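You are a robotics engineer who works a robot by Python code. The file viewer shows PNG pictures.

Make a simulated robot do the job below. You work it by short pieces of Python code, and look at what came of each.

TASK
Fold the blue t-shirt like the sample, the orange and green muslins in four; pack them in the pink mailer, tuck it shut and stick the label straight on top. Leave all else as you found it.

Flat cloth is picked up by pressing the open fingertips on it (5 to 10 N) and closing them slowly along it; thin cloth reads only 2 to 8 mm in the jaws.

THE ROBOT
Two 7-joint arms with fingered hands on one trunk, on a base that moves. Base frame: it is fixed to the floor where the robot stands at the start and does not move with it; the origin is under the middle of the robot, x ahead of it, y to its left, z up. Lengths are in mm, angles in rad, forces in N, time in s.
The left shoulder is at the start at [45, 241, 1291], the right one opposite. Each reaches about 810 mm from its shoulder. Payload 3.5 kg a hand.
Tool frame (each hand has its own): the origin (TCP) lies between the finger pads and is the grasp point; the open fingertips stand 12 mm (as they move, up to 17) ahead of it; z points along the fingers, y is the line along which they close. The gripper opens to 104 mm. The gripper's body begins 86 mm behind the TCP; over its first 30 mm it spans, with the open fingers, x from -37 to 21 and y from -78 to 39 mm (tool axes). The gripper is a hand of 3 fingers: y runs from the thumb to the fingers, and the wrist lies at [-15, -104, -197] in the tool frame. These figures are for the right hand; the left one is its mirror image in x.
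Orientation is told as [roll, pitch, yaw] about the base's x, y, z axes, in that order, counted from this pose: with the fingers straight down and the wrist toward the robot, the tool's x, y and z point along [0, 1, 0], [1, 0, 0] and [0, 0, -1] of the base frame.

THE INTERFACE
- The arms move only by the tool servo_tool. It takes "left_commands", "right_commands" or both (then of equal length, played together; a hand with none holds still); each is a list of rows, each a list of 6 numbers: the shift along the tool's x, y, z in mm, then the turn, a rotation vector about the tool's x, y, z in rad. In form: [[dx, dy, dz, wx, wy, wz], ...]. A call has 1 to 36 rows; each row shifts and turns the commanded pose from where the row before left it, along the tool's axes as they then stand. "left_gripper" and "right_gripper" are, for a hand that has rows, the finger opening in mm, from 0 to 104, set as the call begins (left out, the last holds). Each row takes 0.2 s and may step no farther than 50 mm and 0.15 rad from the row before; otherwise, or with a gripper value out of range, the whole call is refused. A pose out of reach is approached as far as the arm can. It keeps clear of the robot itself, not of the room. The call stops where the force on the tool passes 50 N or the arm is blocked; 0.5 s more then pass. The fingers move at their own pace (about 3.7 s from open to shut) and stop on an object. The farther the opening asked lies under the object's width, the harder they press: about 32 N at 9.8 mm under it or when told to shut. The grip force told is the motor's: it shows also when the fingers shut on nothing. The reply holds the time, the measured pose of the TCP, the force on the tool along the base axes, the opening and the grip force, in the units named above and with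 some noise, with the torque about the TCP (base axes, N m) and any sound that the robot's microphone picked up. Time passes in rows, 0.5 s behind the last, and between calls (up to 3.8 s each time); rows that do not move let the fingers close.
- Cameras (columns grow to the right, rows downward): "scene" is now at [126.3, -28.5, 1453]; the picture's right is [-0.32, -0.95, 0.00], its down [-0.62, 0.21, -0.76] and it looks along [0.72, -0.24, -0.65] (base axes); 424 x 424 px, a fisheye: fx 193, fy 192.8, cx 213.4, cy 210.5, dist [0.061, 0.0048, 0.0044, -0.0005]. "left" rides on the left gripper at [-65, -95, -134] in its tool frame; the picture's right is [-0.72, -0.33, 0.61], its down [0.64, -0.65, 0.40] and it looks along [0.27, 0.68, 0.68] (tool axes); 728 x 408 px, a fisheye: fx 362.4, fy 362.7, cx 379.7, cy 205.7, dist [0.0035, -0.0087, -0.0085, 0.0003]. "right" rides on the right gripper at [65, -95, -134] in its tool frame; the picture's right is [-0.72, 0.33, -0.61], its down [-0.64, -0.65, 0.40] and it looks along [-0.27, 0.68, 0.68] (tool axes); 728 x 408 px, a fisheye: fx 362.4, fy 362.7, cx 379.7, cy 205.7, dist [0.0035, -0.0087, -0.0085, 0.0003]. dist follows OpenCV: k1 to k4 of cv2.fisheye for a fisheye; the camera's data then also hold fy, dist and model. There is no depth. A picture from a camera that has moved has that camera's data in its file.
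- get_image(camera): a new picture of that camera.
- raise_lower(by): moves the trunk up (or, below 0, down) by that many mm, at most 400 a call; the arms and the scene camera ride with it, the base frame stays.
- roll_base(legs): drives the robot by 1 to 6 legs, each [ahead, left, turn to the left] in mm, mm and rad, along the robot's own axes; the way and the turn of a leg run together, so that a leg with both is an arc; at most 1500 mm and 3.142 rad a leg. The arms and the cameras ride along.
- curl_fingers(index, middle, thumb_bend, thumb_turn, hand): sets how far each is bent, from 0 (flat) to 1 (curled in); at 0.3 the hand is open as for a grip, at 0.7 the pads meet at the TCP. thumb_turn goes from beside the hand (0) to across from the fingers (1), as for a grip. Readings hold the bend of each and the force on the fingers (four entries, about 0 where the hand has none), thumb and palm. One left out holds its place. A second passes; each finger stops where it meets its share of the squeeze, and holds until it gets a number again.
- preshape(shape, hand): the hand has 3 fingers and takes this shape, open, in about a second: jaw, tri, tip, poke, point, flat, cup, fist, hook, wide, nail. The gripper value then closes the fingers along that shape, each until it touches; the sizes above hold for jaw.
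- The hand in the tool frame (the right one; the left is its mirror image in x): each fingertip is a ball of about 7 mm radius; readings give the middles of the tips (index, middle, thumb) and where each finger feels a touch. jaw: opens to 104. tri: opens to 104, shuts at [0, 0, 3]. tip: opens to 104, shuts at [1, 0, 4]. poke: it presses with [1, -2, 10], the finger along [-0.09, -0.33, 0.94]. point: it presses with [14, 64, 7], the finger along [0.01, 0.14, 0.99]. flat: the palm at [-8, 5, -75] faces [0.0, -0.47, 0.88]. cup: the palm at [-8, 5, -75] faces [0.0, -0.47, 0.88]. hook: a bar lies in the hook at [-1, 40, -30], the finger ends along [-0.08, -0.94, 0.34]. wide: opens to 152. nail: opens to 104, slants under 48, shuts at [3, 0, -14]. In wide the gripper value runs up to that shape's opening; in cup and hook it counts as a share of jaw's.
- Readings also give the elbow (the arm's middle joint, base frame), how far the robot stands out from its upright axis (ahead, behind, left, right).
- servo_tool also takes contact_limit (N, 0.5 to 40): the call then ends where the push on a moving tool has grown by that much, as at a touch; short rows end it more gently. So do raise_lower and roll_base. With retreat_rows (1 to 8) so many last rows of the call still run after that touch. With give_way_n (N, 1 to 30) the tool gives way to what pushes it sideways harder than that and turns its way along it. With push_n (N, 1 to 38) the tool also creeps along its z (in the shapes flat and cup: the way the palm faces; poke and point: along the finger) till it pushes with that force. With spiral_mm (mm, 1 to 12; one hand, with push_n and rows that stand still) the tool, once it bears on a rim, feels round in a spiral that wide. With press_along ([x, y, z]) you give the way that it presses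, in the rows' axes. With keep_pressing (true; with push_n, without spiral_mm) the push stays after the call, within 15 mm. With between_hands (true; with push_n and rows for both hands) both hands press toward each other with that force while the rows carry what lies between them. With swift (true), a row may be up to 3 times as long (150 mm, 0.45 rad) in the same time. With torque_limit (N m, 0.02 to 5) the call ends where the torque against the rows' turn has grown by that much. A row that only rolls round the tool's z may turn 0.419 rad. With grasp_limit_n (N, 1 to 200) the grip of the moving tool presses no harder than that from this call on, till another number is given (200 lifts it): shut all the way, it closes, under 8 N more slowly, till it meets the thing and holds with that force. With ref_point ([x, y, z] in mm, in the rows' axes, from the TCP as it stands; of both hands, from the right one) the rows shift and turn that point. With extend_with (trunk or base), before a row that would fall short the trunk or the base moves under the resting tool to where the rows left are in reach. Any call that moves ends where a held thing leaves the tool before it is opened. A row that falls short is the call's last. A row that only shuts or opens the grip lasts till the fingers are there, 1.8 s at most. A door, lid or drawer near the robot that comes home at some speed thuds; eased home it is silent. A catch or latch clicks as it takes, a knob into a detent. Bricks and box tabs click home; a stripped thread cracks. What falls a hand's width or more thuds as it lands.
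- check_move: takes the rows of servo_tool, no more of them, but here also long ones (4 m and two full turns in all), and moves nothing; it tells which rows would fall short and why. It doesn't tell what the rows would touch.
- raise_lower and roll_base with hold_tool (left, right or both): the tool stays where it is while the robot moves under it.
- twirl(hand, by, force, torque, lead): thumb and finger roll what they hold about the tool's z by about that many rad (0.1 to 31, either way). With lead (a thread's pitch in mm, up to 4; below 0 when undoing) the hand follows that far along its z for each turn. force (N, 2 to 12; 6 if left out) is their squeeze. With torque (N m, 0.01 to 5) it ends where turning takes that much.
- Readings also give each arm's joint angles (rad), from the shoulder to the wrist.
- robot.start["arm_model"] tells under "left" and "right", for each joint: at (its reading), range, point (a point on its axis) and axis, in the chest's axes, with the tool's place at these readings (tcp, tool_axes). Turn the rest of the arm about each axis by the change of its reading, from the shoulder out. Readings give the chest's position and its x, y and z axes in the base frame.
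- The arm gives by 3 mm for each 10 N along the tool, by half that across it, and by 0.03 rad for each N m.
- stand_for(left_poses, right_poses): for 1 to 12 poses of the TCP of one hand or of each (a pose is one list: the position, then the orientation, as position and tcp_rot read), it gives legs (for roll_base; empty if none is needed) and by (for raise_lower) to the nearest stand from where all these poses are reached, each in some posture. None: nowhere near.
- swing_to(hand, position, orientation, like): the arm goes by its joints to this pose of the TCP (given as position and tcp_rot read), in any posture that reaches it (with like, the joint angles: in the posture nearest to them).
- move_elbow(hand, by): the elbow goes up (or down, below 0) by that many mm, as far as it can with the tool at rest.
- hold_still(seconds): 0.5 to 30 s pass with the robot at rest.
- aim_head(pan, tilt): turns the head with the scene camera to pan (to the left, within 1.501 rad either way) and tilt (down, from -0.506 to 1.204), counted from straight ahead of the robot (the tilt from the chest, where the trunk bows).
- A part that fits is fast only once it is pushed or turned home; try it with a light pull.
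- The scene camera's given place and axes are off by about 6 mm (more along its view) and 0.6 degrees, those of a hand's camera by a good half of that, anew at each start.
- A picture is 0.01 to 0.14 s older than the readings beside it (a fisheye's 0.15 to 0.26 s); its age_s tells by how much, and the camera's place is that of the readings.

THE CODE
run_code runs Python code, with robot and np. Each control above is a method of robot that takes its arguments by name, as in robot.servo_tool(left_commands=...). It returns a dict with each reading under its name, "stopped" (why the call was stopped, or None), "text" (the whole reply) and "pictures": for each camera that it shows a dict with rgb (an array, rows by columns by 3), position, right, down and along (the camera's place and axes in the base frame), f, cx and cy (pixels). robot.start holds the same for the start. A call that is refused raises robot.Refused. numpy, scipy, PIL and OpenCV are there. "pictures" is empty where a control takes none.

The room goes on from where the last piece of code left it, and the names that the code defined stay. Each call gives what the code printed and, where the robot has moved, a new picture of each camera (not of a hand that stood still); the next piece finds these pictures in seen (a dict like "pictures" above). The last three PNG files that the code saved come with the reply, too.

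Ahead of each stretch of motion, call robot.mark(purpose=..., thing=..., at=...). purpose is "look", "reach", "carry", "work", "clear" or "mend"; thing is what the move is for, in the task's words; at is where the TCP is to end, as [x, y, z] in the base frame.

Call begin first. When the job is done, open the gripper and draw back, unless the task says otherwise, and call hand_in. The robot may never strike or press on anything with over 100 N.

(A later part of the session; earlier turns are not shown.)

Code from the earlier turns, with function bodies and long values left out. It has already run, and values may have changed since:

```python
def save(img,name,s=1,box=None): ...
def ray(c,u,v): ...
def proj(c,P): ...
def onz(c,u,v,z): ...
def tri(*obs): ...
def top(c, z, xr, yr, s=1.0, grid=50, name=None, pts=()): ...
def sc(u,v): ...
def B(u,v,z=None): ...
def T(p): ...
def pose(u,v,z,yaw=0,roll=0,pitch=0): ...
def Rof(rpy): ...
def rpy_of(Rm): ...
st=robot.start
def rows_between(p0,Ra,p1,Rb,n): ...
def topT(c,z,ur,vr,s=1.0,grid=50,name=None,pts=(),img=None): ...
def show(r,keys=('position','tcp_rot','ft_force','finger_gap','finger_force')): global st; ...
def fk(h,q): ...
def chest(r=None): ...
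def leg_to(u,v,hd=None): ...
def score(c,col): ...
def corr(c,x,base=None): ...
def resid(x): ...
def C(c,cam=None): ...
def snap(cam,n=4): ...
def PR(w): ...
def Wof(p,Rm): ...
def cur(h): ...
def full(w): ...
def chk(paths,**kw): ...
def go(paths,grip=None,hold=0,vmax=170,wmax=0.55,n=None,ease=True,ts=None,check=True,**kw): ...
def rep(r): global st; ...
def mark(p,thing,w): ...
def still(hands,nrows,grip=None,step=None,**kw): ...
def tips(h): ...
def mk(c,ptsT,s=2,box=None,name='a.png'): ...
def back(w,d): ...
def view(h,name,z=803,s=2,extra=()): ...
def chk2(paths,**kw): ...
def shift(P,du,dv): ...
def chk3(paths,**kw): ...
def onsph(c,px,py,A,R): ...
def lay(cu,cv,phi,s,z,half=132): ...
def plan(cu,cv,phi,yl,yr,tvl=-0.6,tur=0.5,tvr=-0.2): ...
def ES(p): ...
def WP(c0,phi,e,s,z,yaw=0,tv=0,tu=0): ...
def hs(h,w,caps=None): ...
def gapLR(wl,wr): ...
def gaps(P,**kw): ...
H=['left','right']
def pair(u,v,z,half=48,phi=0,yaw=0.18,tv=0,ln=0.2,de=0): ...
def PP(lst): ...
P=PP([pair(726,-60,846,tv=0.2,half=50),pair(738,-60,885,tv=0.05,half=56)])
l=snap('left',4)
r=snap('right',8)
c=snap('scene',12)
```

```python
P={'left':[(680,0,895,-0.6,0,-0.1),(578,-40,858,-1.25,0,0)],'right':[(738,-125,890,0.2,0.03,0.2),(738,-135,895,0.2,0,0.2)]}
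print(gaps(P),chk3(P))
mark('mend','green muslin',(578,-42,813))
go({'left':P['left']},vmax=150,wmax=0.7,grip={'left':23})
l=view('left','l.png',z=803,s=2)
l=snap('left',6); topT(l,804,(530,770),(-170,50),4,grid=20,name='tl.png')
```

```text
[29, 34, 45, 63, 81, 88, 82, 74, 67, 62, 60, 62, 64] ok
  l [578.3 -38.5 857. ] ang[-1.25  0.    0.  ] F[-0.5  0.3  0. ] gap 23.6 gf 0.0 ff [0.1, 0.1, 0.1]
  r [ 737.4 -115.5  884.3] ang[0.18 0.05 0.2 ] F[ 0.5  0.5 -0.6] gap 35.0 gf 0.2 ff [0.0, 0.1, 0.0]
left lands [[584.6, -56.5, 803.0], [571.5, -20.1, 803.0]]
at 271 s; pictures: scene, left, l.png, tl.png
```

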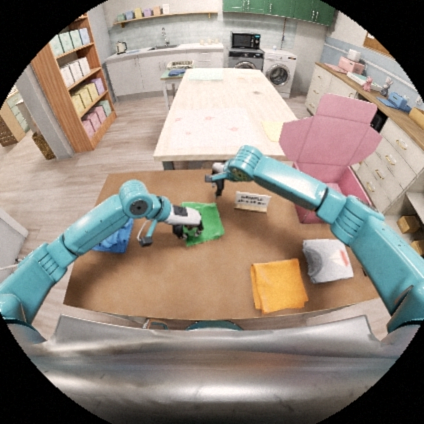

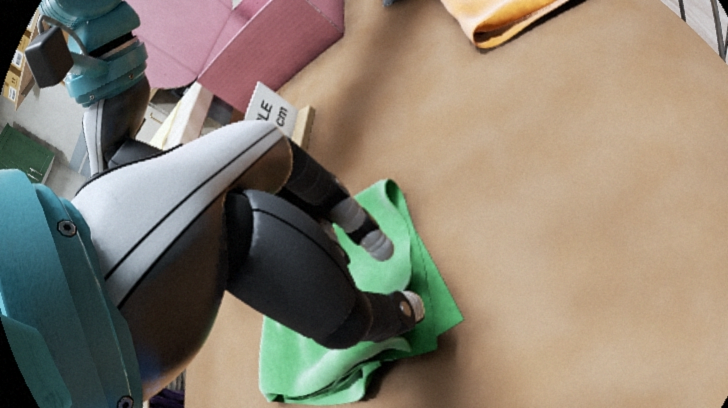

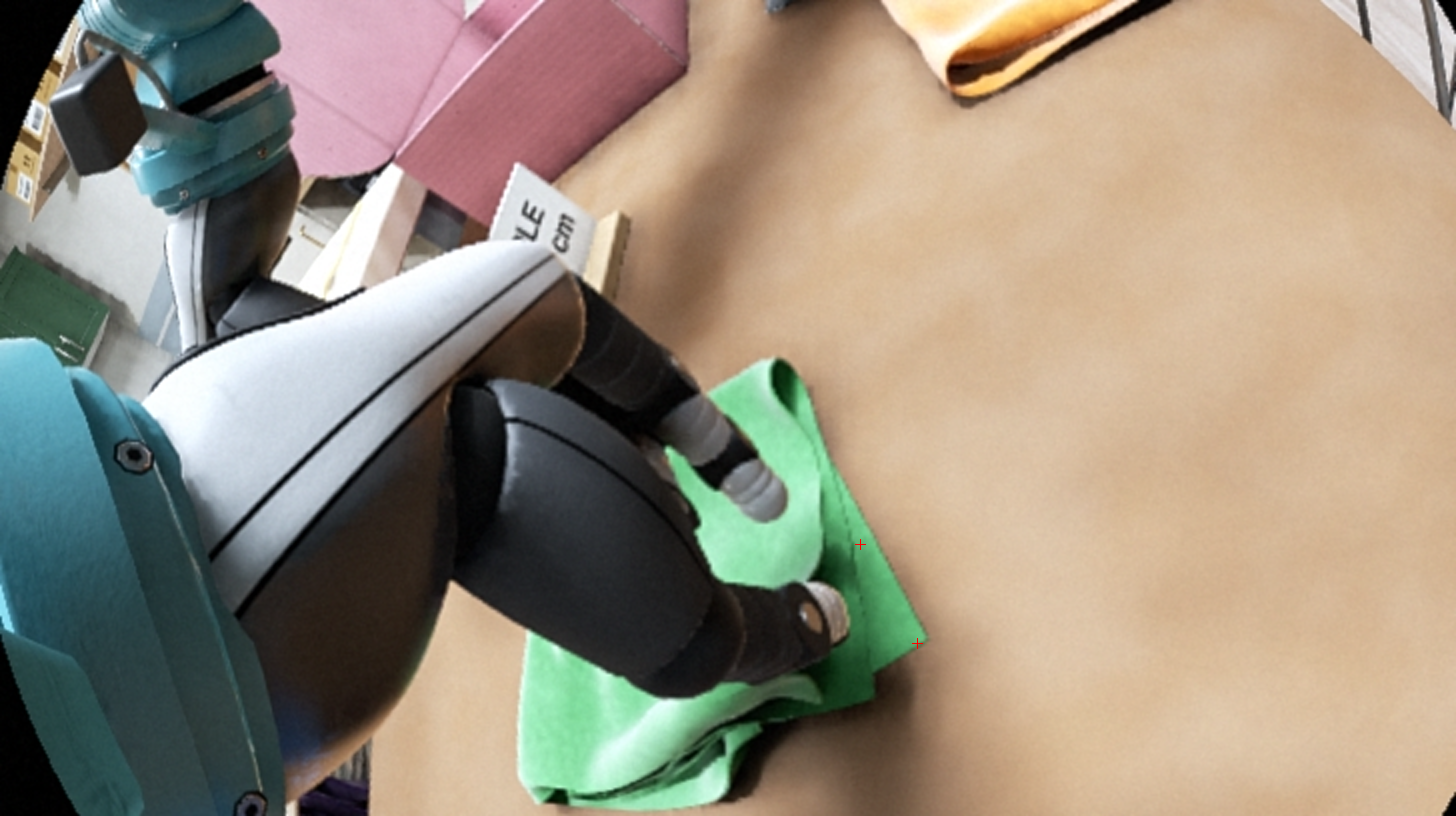

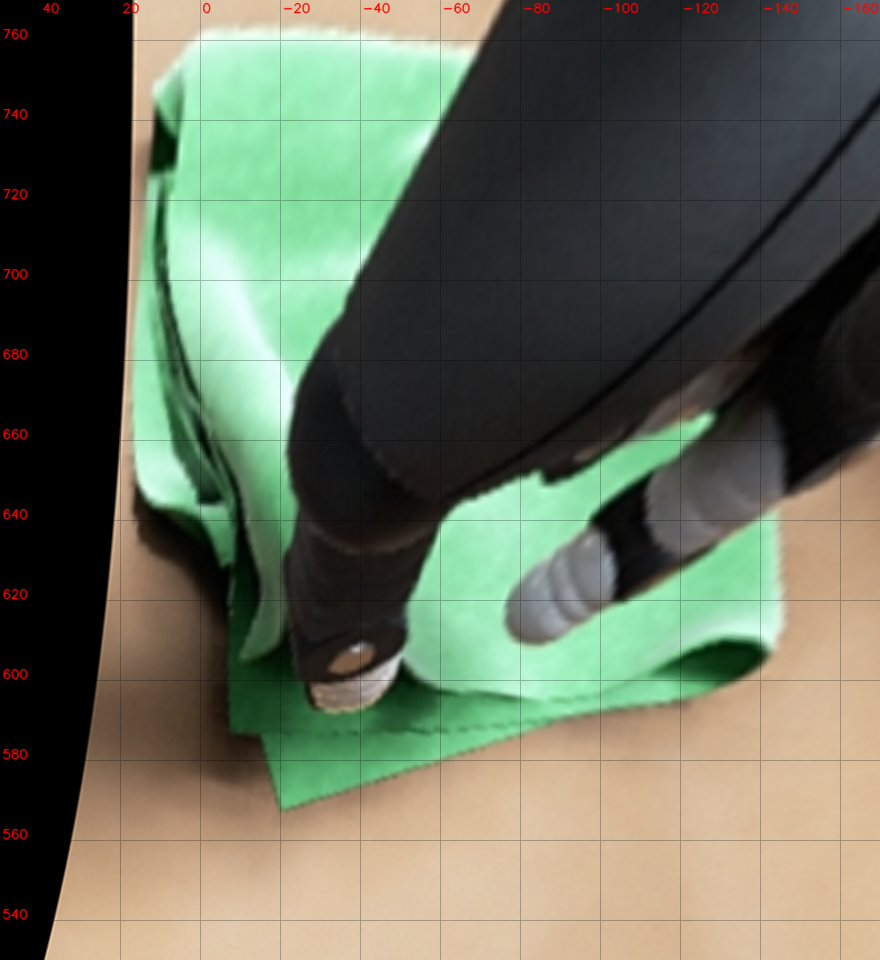

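```python
l=snap('left',10); save(l['rgb'],'l.png',6,(250,300,475,408))
save(l['rgb'],'l2.png',7,(340,170,475,330))
```

```text
at 271 s; pictures: l.png, l2.png
```

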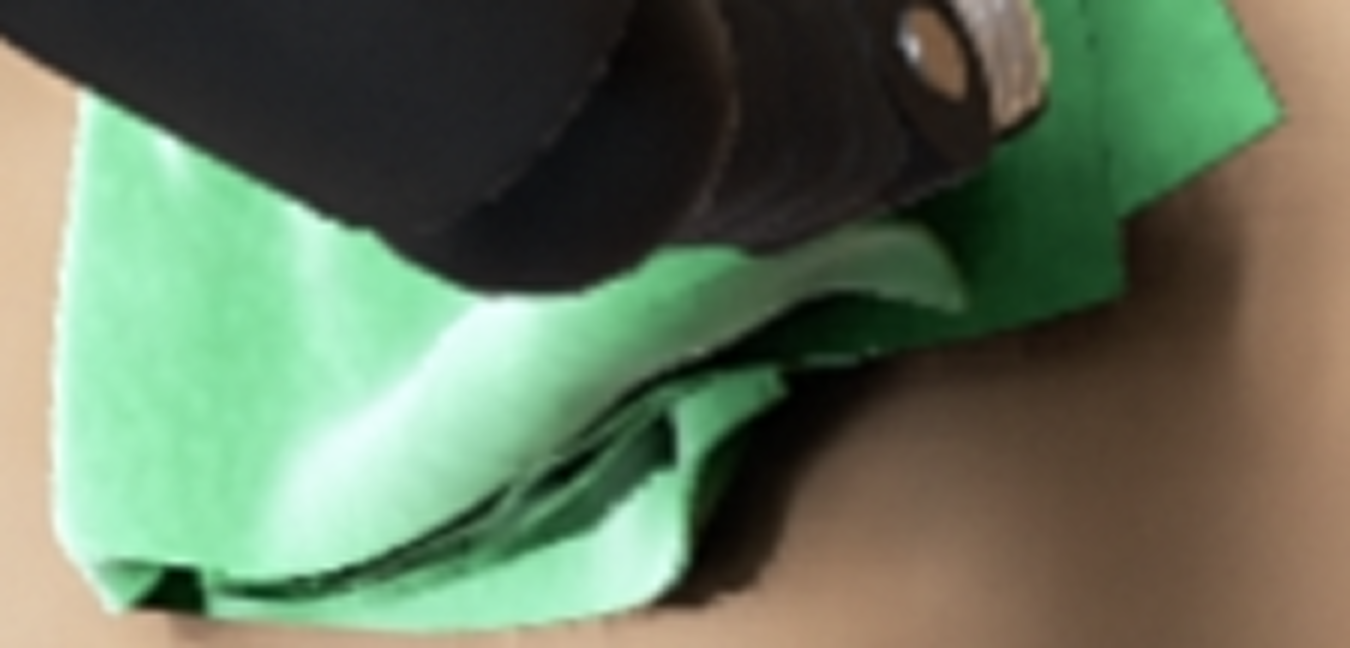

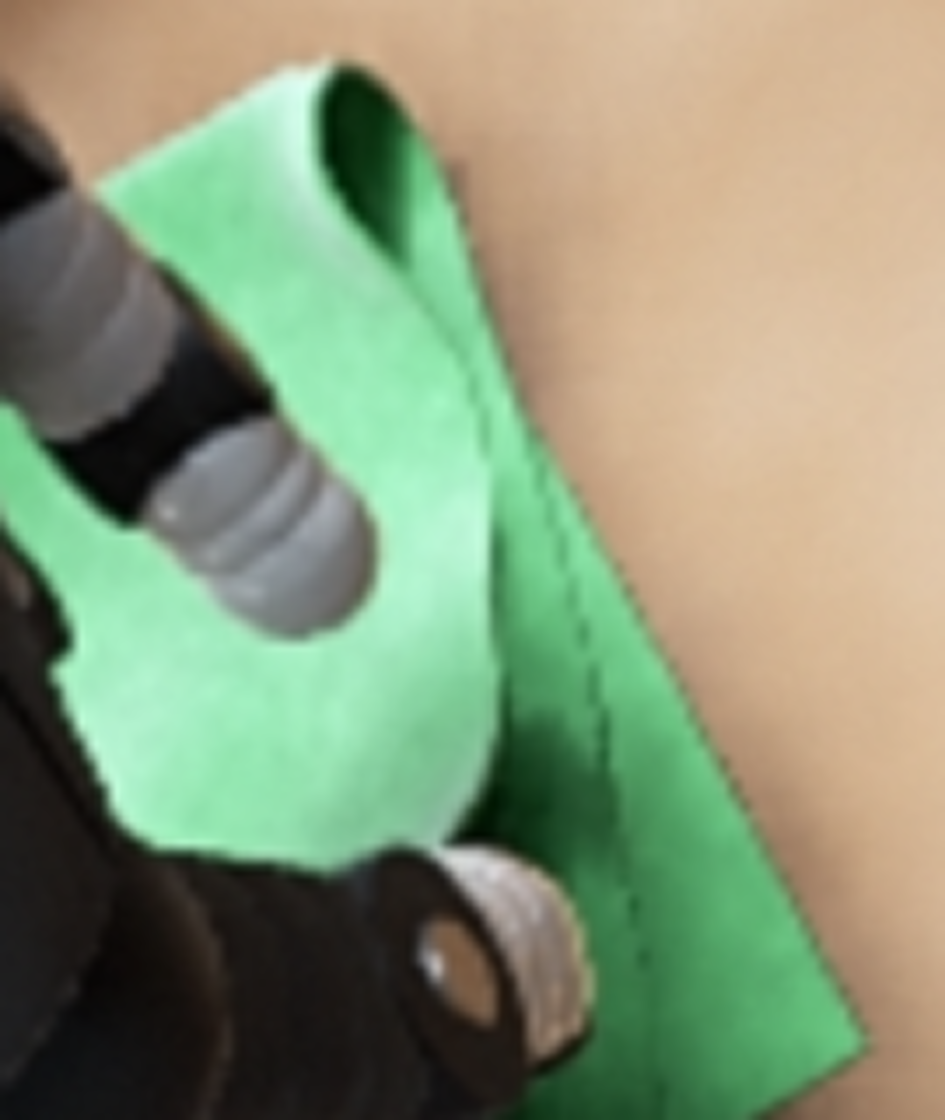

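```python
go({'left':[(582.5,-45,822,-1.13,0,0)]},vmax=80,grip={'left':28})
print(tips('left'))
still(['left'],5,step={'left':[[0,0,4,0,0,0],[0,0,3,0,0,0]]},push_n=7)
print(tips('left'))
l=snap('left',2); save(l['rgb'],'l0.png',2)
still(['left'],7,grip={'left':0},push_n=7,grasp_limit_n=13)
print(st['left_fingertips'])
l=snap('left',2); save(l['rgb'],'l.png',2)
```

```text
l [582.5 -45.  822.2] ang[-1.13 -0.    0.  ] F[-0.2  0.8  0.6] gap 27.0 gf 0.1 ff [0.0, 0.0, 0.0]
  r [ 737.4 -115.6  884.2] ang[0.18 0.05 0.2 ] F[ 0.8  0.6 -0.6] gap 35.0 gf 0.2 ff [0.0, 0.0, 0.1]
[[590.9 -63.8 818.3]
 [588.1 -38.5 870.7]
 [572.8 -25.  818.7]]
  l [583.2 -46.3 812.9] ang[-1.13 -0.01 -0.01] F[-1.2  1.6  7.3] gap 28.5 gf 0.0 ff [0.1, 0.0, 0.0]
  r [ 737.  -115.5  884.4] ang[0.18 0.05 0.2 ] F[ 0.5  0.5 -0.5] gap 35.0 gf 0.0 ff [0.1, 0.0, 0.0]
[[591.  -64.2 809.1]
 [588.4 -39.4 861.4]
 [573.5 -26.4 809.2]]
  l [583.6 -46.1 813.7] ang[-1.13 -0.01 -0.  ] F[0.5 0.9 7. ] gap 0.0 gf 13.0 ff [0.1, 0.1, 0.1]
  r [ 737.1 -115.6  884.5] ang[0.18 0.05 0.2 ] F[ 0.5  0.4 -0.5] gap 35.0 gf 0.2 ff [0.1, 0.1, 0.1]
[[-3.4, 5.3, 5.2], [9.3, -2.0, -57.9], [1.5, -2.5, 3.6]]
at 278 s; pictures: scene, left, l0.png, l.png
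```

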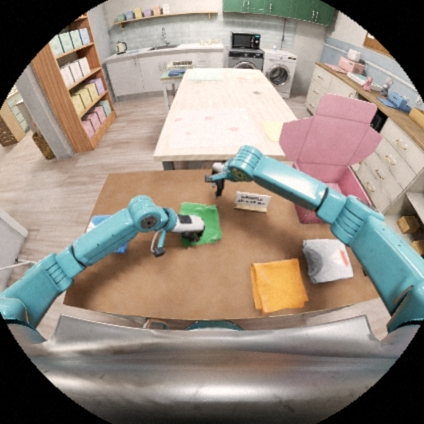

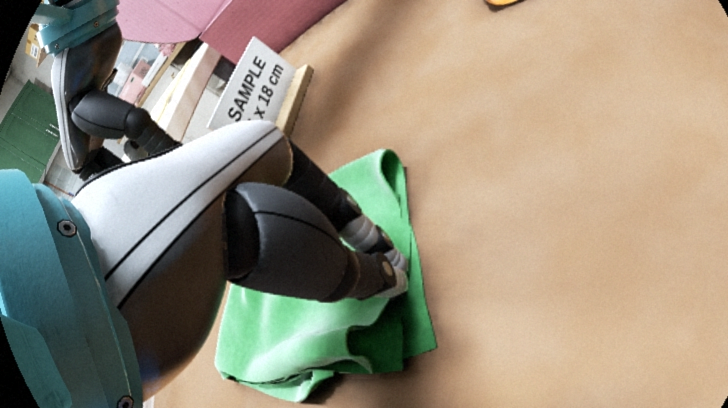

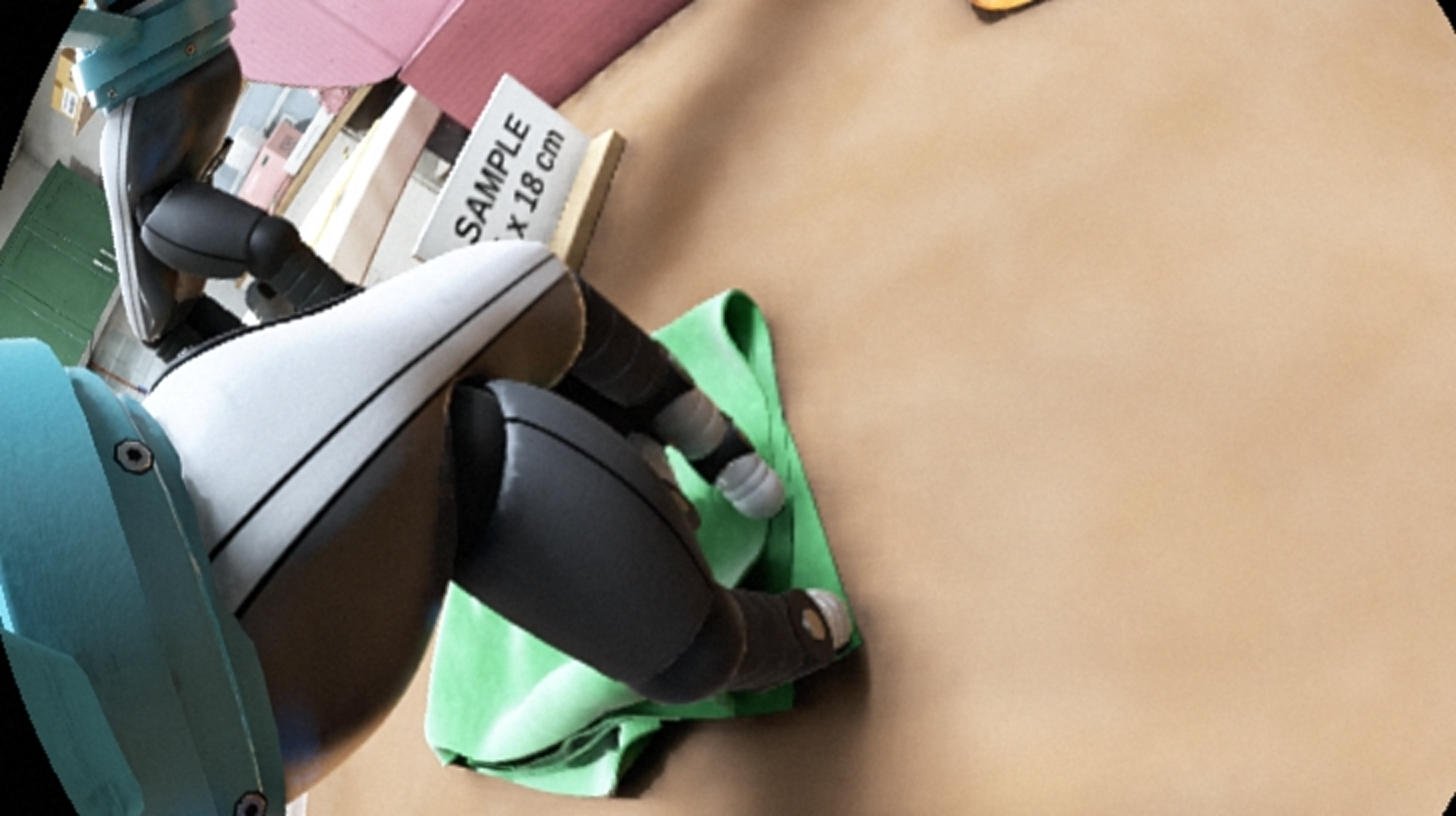

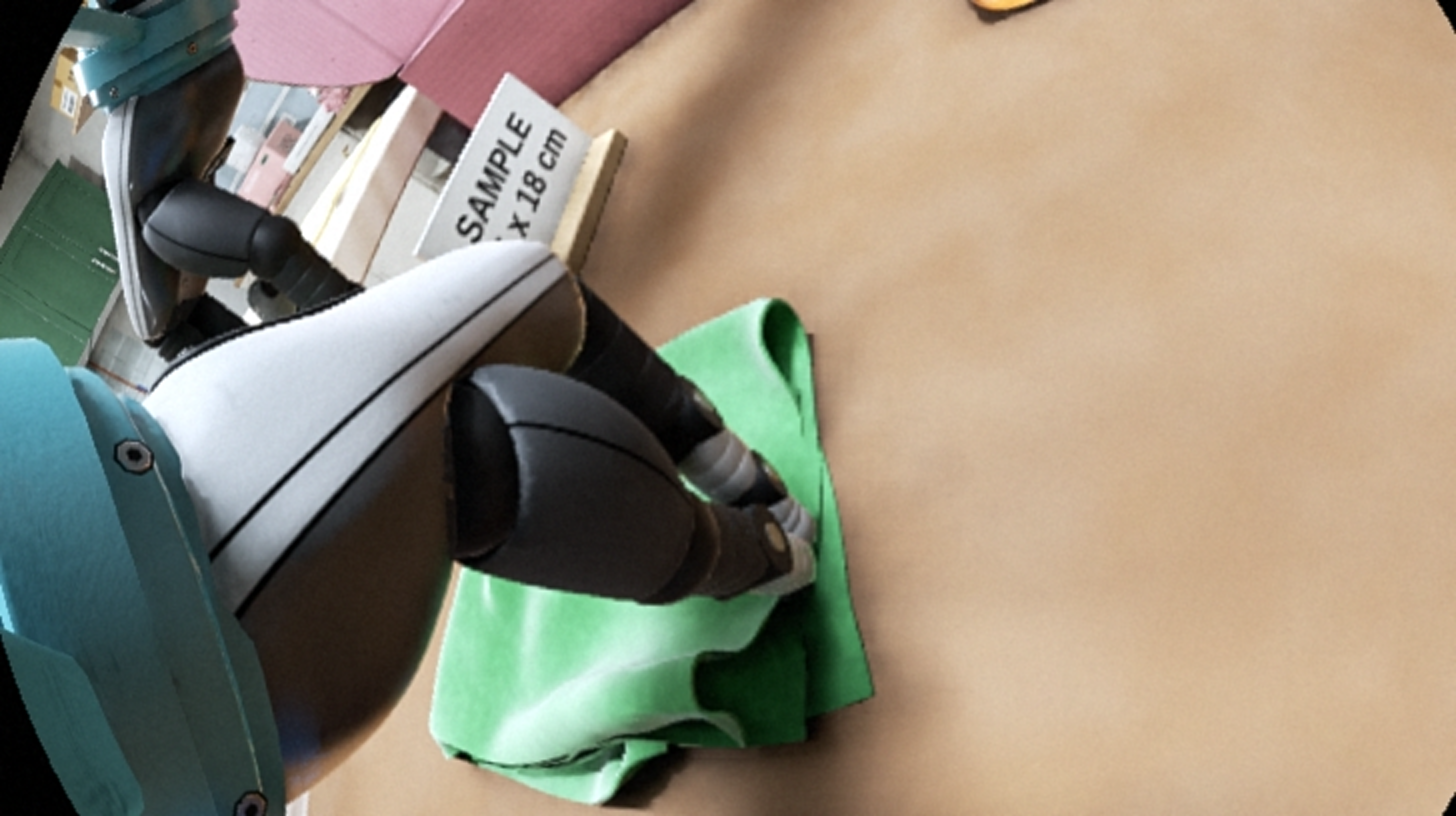

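```python
l=snap('left',10); save(l['rgb'],'l.png',6,(205,290,445,408))
r=snap('right',10); save(r['rgb'],'r.png',5,(0,170,240,408))
topT(l,804,(530,770),(-150,70),4,grid=20,name='tl.png')
```

```text
at 278 s; pictures: l.png, r.png, tl.png
```

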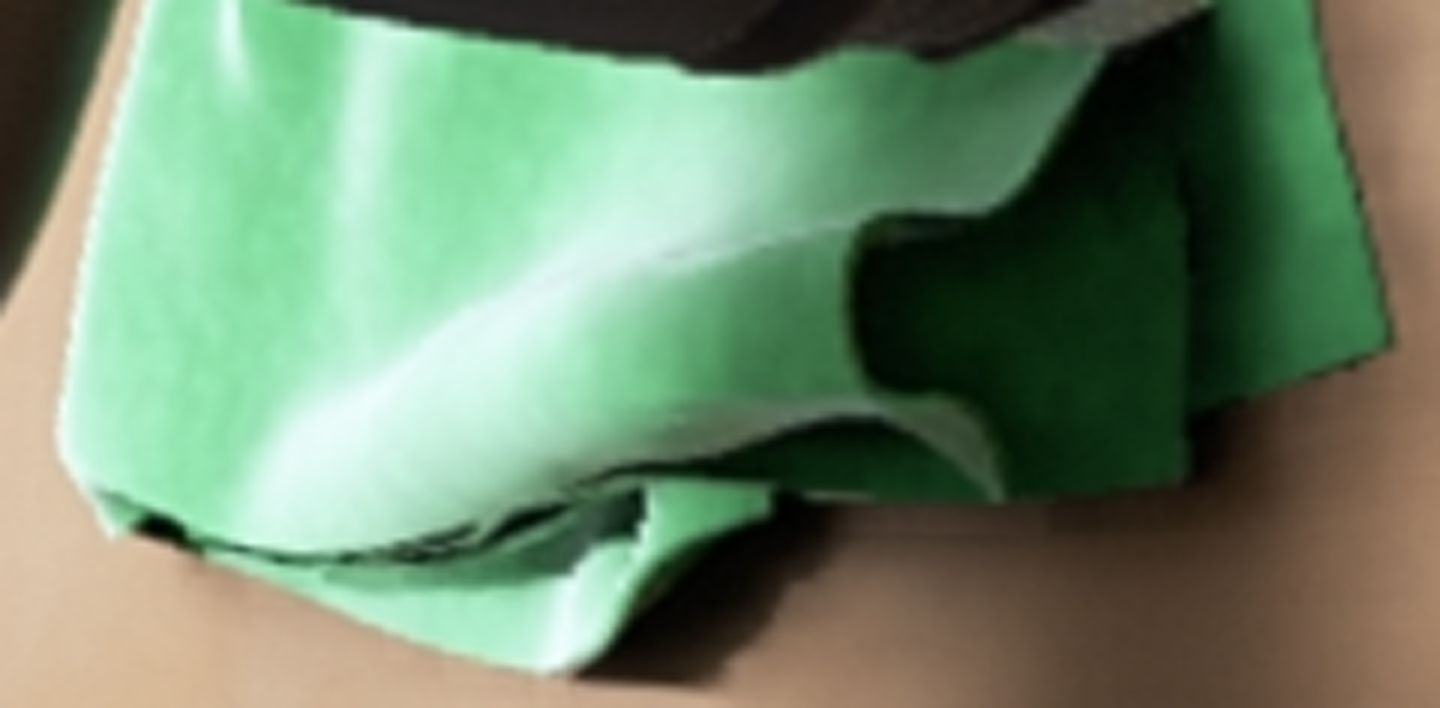

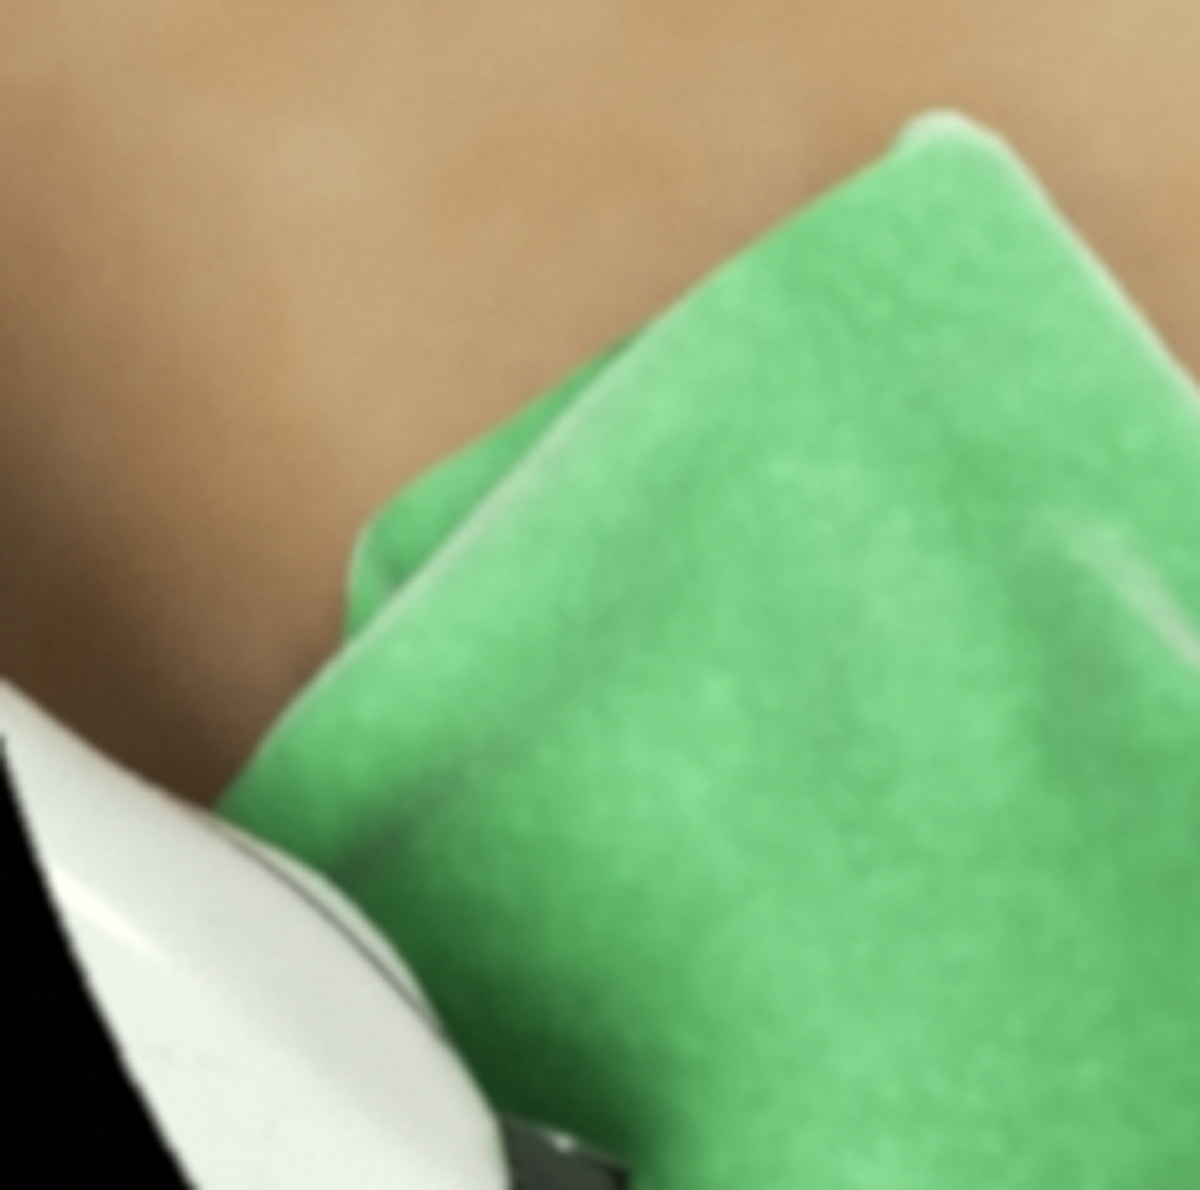

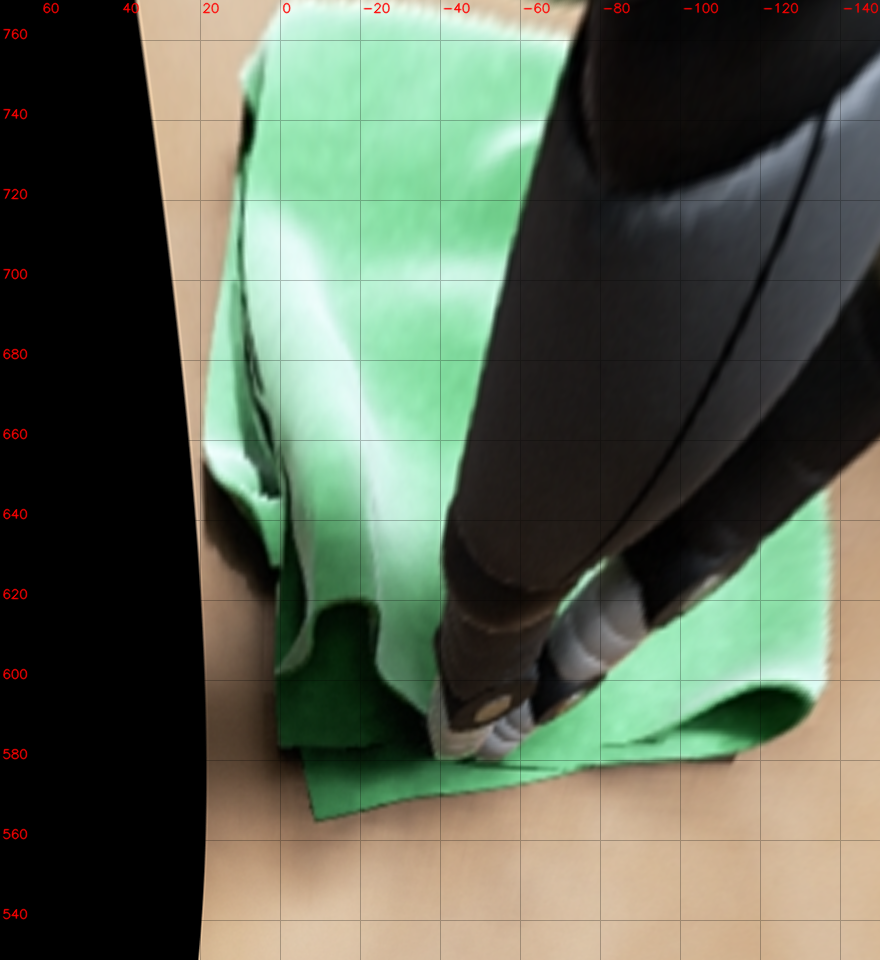

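```python
l_prev=l
mark('mend','green muslin',(648,14,815))
P={'left':[(583,-46,835,-1.13,0,0),(600,-20,862,-0.85,0,0),(645,16,852,-0.35,0,0)]}
go(P,vmax=120,wmax=0.7,grip={'left':16})
l=view('left','l0.png',z=803,s=2)
l=snap('left',8); save(l['rgb'],'l.png',5,(360,230,600,408))
c=snap('scene',10); save(c['rgb'],'s.png',16,(170,195,232,252))
```

```text
l [644.4  16.9 848.1] ang[-0.35  0.    0.  ] F[-0.3  0.1  0.6] gap 14.1 gf 0.1 ff [0.0, 0.1, 0.1]
  r [ 737.4 -115.6  885.1] ang[0.18 0.05 0.2 ] F[ 0.6  0.3 -0.3] gap 35.0 gf 0.0 ff [0.1, 0.1, 0.1]
left lands [[658.0, 11.6, 803.0], [628.9, 22.4, 803.0]]
at 280 s; pictures: scene, left, l0.png, l.png, s.png
```

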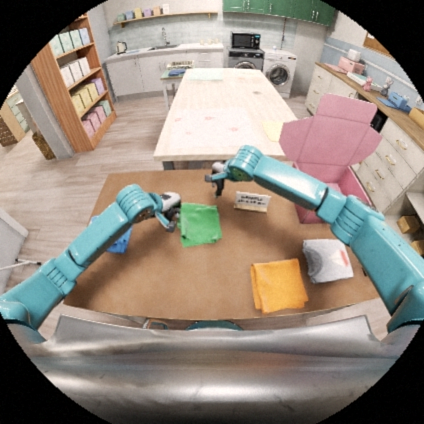

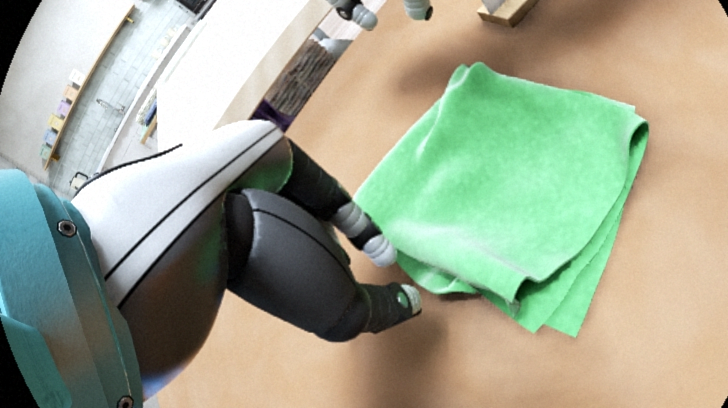

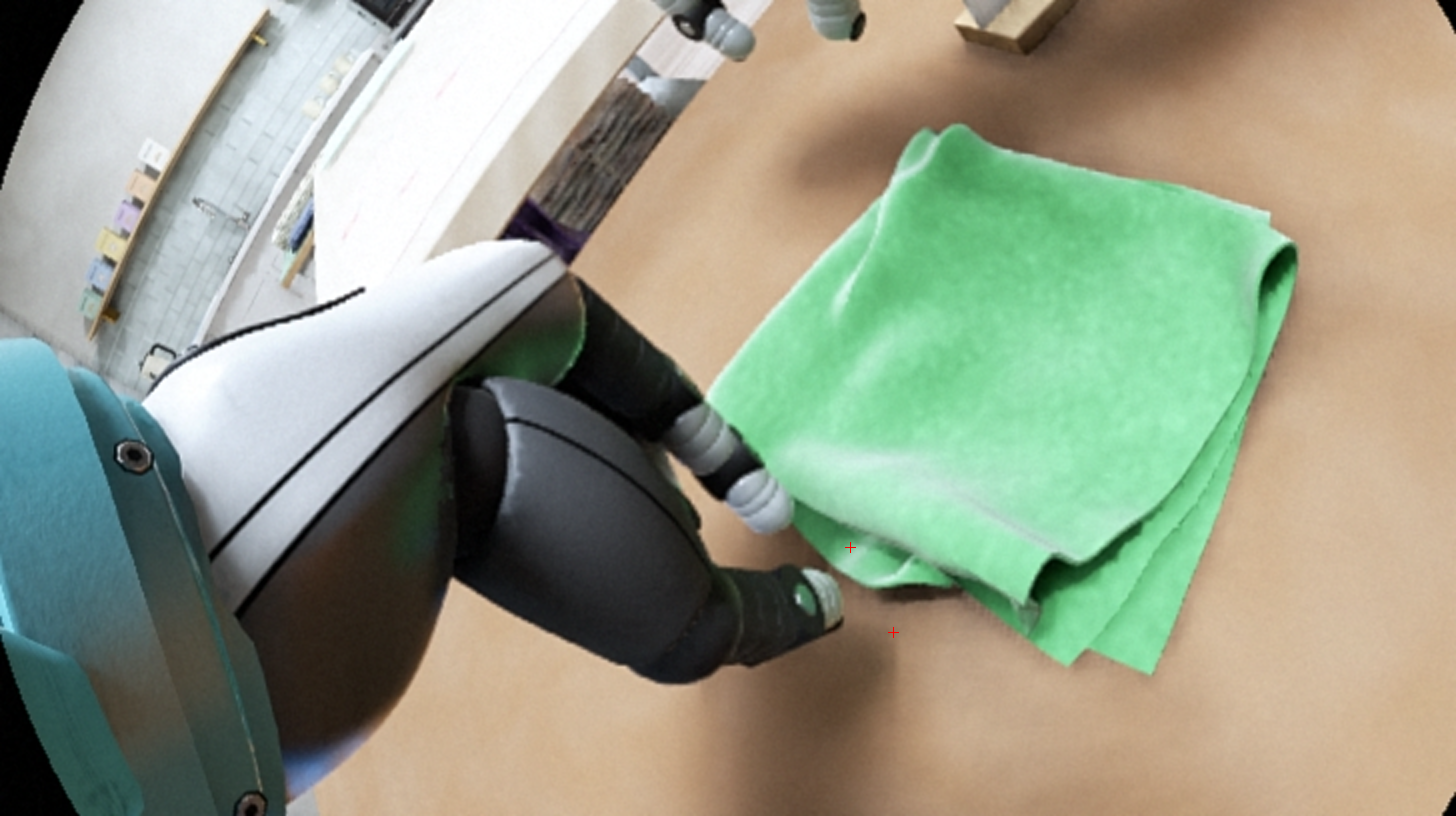

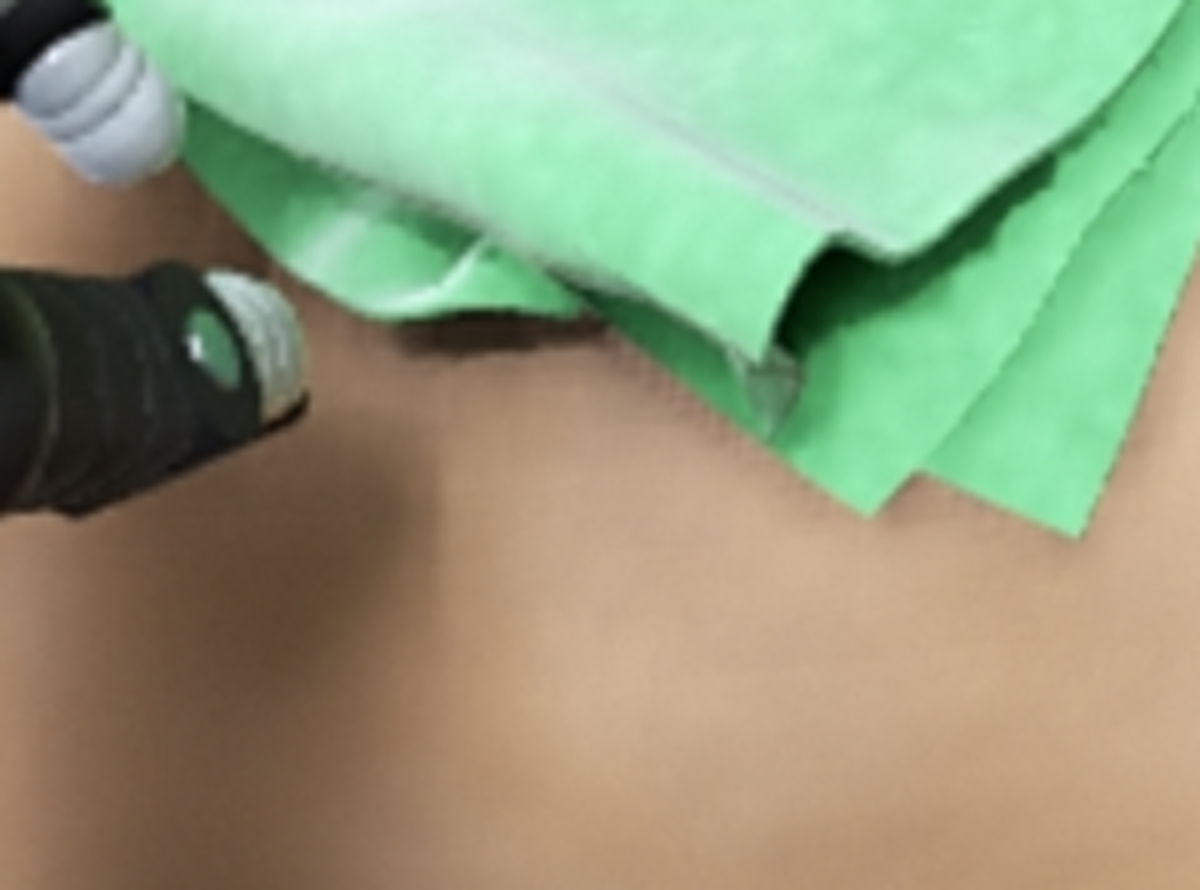

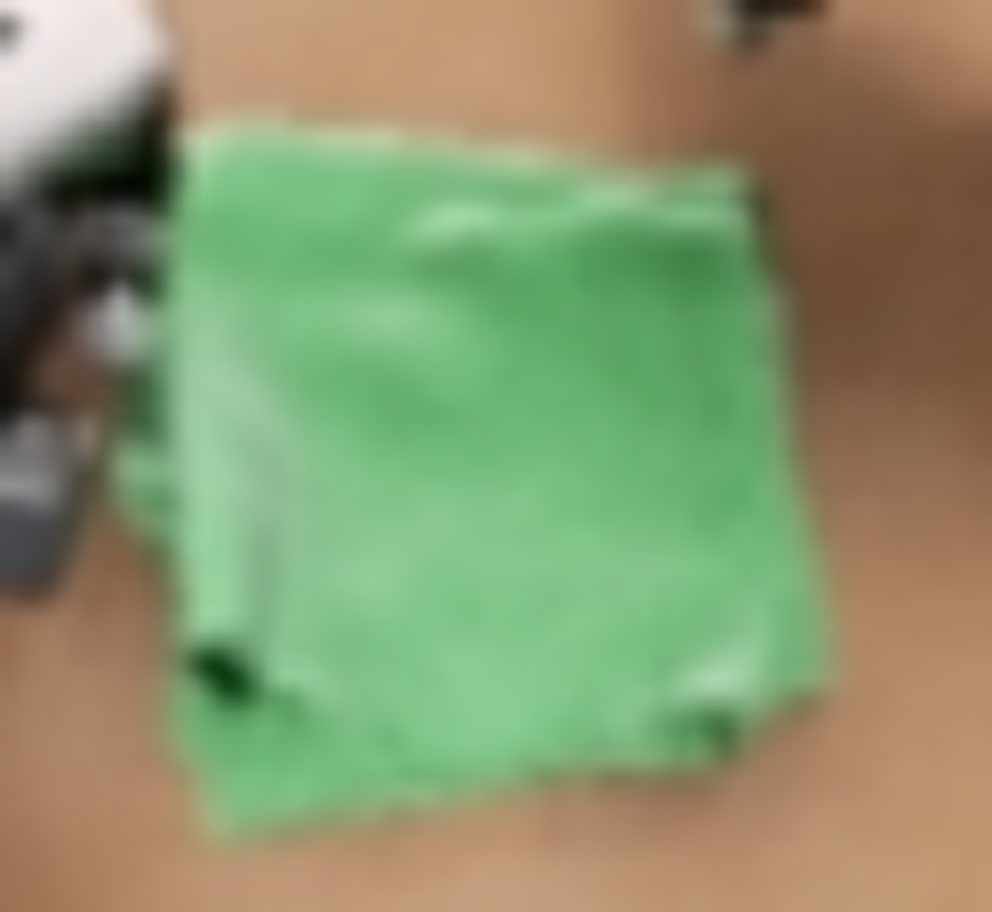

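```python
f0=lambda x,y:(205+x/6-.5,290+y/6-.5); f1=lambda x,y:(360+x/5-.5,230+y/5-.5)
for nm,a,b in [('a',(562,675),(385,320)),('b',(645,487),(488,243)),('c',(772,515),(585,315)),('L1 corner',(1002,497),(767,440)),('L2',(1187,480),(868,517)),('L3',(1393,347),(1080,540)),('arch top L',(868,385),(762,360)),('arch top R',(868,225),(832,235))]:
    p,e=tri((l_prev,*f0(*a)),(l,*f1(*b))); print(nm,T(p).round(1),e)
for z in (802,806,810,814): print(z,[T(onz(l,*f1(*q),z)).round(0)[:2].tolist() for q in [(185,150),(290,270),(385,320),(480,312),(585,315),(488,243)]])
```

```text
a [630.7  15.8 824.3] [2.8 2.8]
b [628.    1.  819.5] [0.3 0.3]
c [616.5   2.1 815.2] [1.3 1.3]
L1 corner [592.4   1.  814.8] [1.1 1.1]
L2 [581.2   0.6 807.1] [0. 0.]
L3 [562.3  -8.7 807.9] [0.7 0.7]
arch top L [591.1  -5.6 831.7] [0.8 0.8]
arch top R [593.  -18.  830.4] [0.9 0.9]
802 [[683.0, 16.0], [659.0, 19.0], [643.0, 16.0], [634.0, 9.0], [623.0, 2.0], [638.0, 2.0]]
806 [[680.0, 16.0], [656.0, 19.0], [641.0, 16.0], [631.0, 8.0], [621.0, 2.0], [636.0, 2.0]]
810 [[677.0, 15.0], [653.0, 18.0], [639.0, 15.0], [629.0, 8.0], [619.0, 1.0], [634.0, 1.0]]
814 [[673.0, 15.0], [650.0, 17.0], [636.0, 15.0], [627.0, 7.0], [617.0, 1.0], [631.0, 1.0]]
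at 280 s; pictures: none, as the robot has not moved
```

```python
mark('mend','green muslin',(601,-12,823))
P={'left':[(615,0,858,-1.0,0,0),(602,-11,848,-1.45,0,0),(602,-11,823,-1.48,0,0)]}
go(P,vmax=110,wmax=0.7,grip={'left':27})
print(tips('left'))
l=snap('left',2); save(l['rgb'],'l0.png',2)
still(['left'],6,grip={'left':0},grasp_limit_n=12)
print(st['left_fingertips'])
l=snap('left',2); save(l['rgb'],'l.png',2)
```

```text
l [601.8 -11.2 823. ] ang[-1.48 -0.   -0.  ] F[-0.4  0.7 -0.2] gap 23.9 gf 0.1 ff [0.0, 0.0, 0.0]
  r [ 737.3 -115.5  885.1] ang[0.18 0.05 0.2 ] F[ 0.6  0.5 -0.2] gap 35.0 gf 0.1 ff [0.1, 0.0, 0.0]
[[603.8 -30.8 818.5]
 [610.   -6.1 870.5]
 [599.6  10.8 820.1]]
  l [601.8 -11.2 823. ] ang[-1.48 -0.   -0.  ] F[-0.3  0.6 -0.1] gap 0.0 gf 11.7 ff [0.1, 0.1, 0.1]
  r [ 737.4 -115.6  885. ] ang[0.18 0.05 0.2 ] F[ 0.7  0.4 -0.1] gap 35.0 gf 0.1 ff [0.0, 0.0, 0.1]
[[-0.8, 4.0, 4.8], [9.6, -3.6, -59.3], [0.3, -10.2, 4.0]]
at 286 s; pictures: scene, left, l0.png, l.png
```

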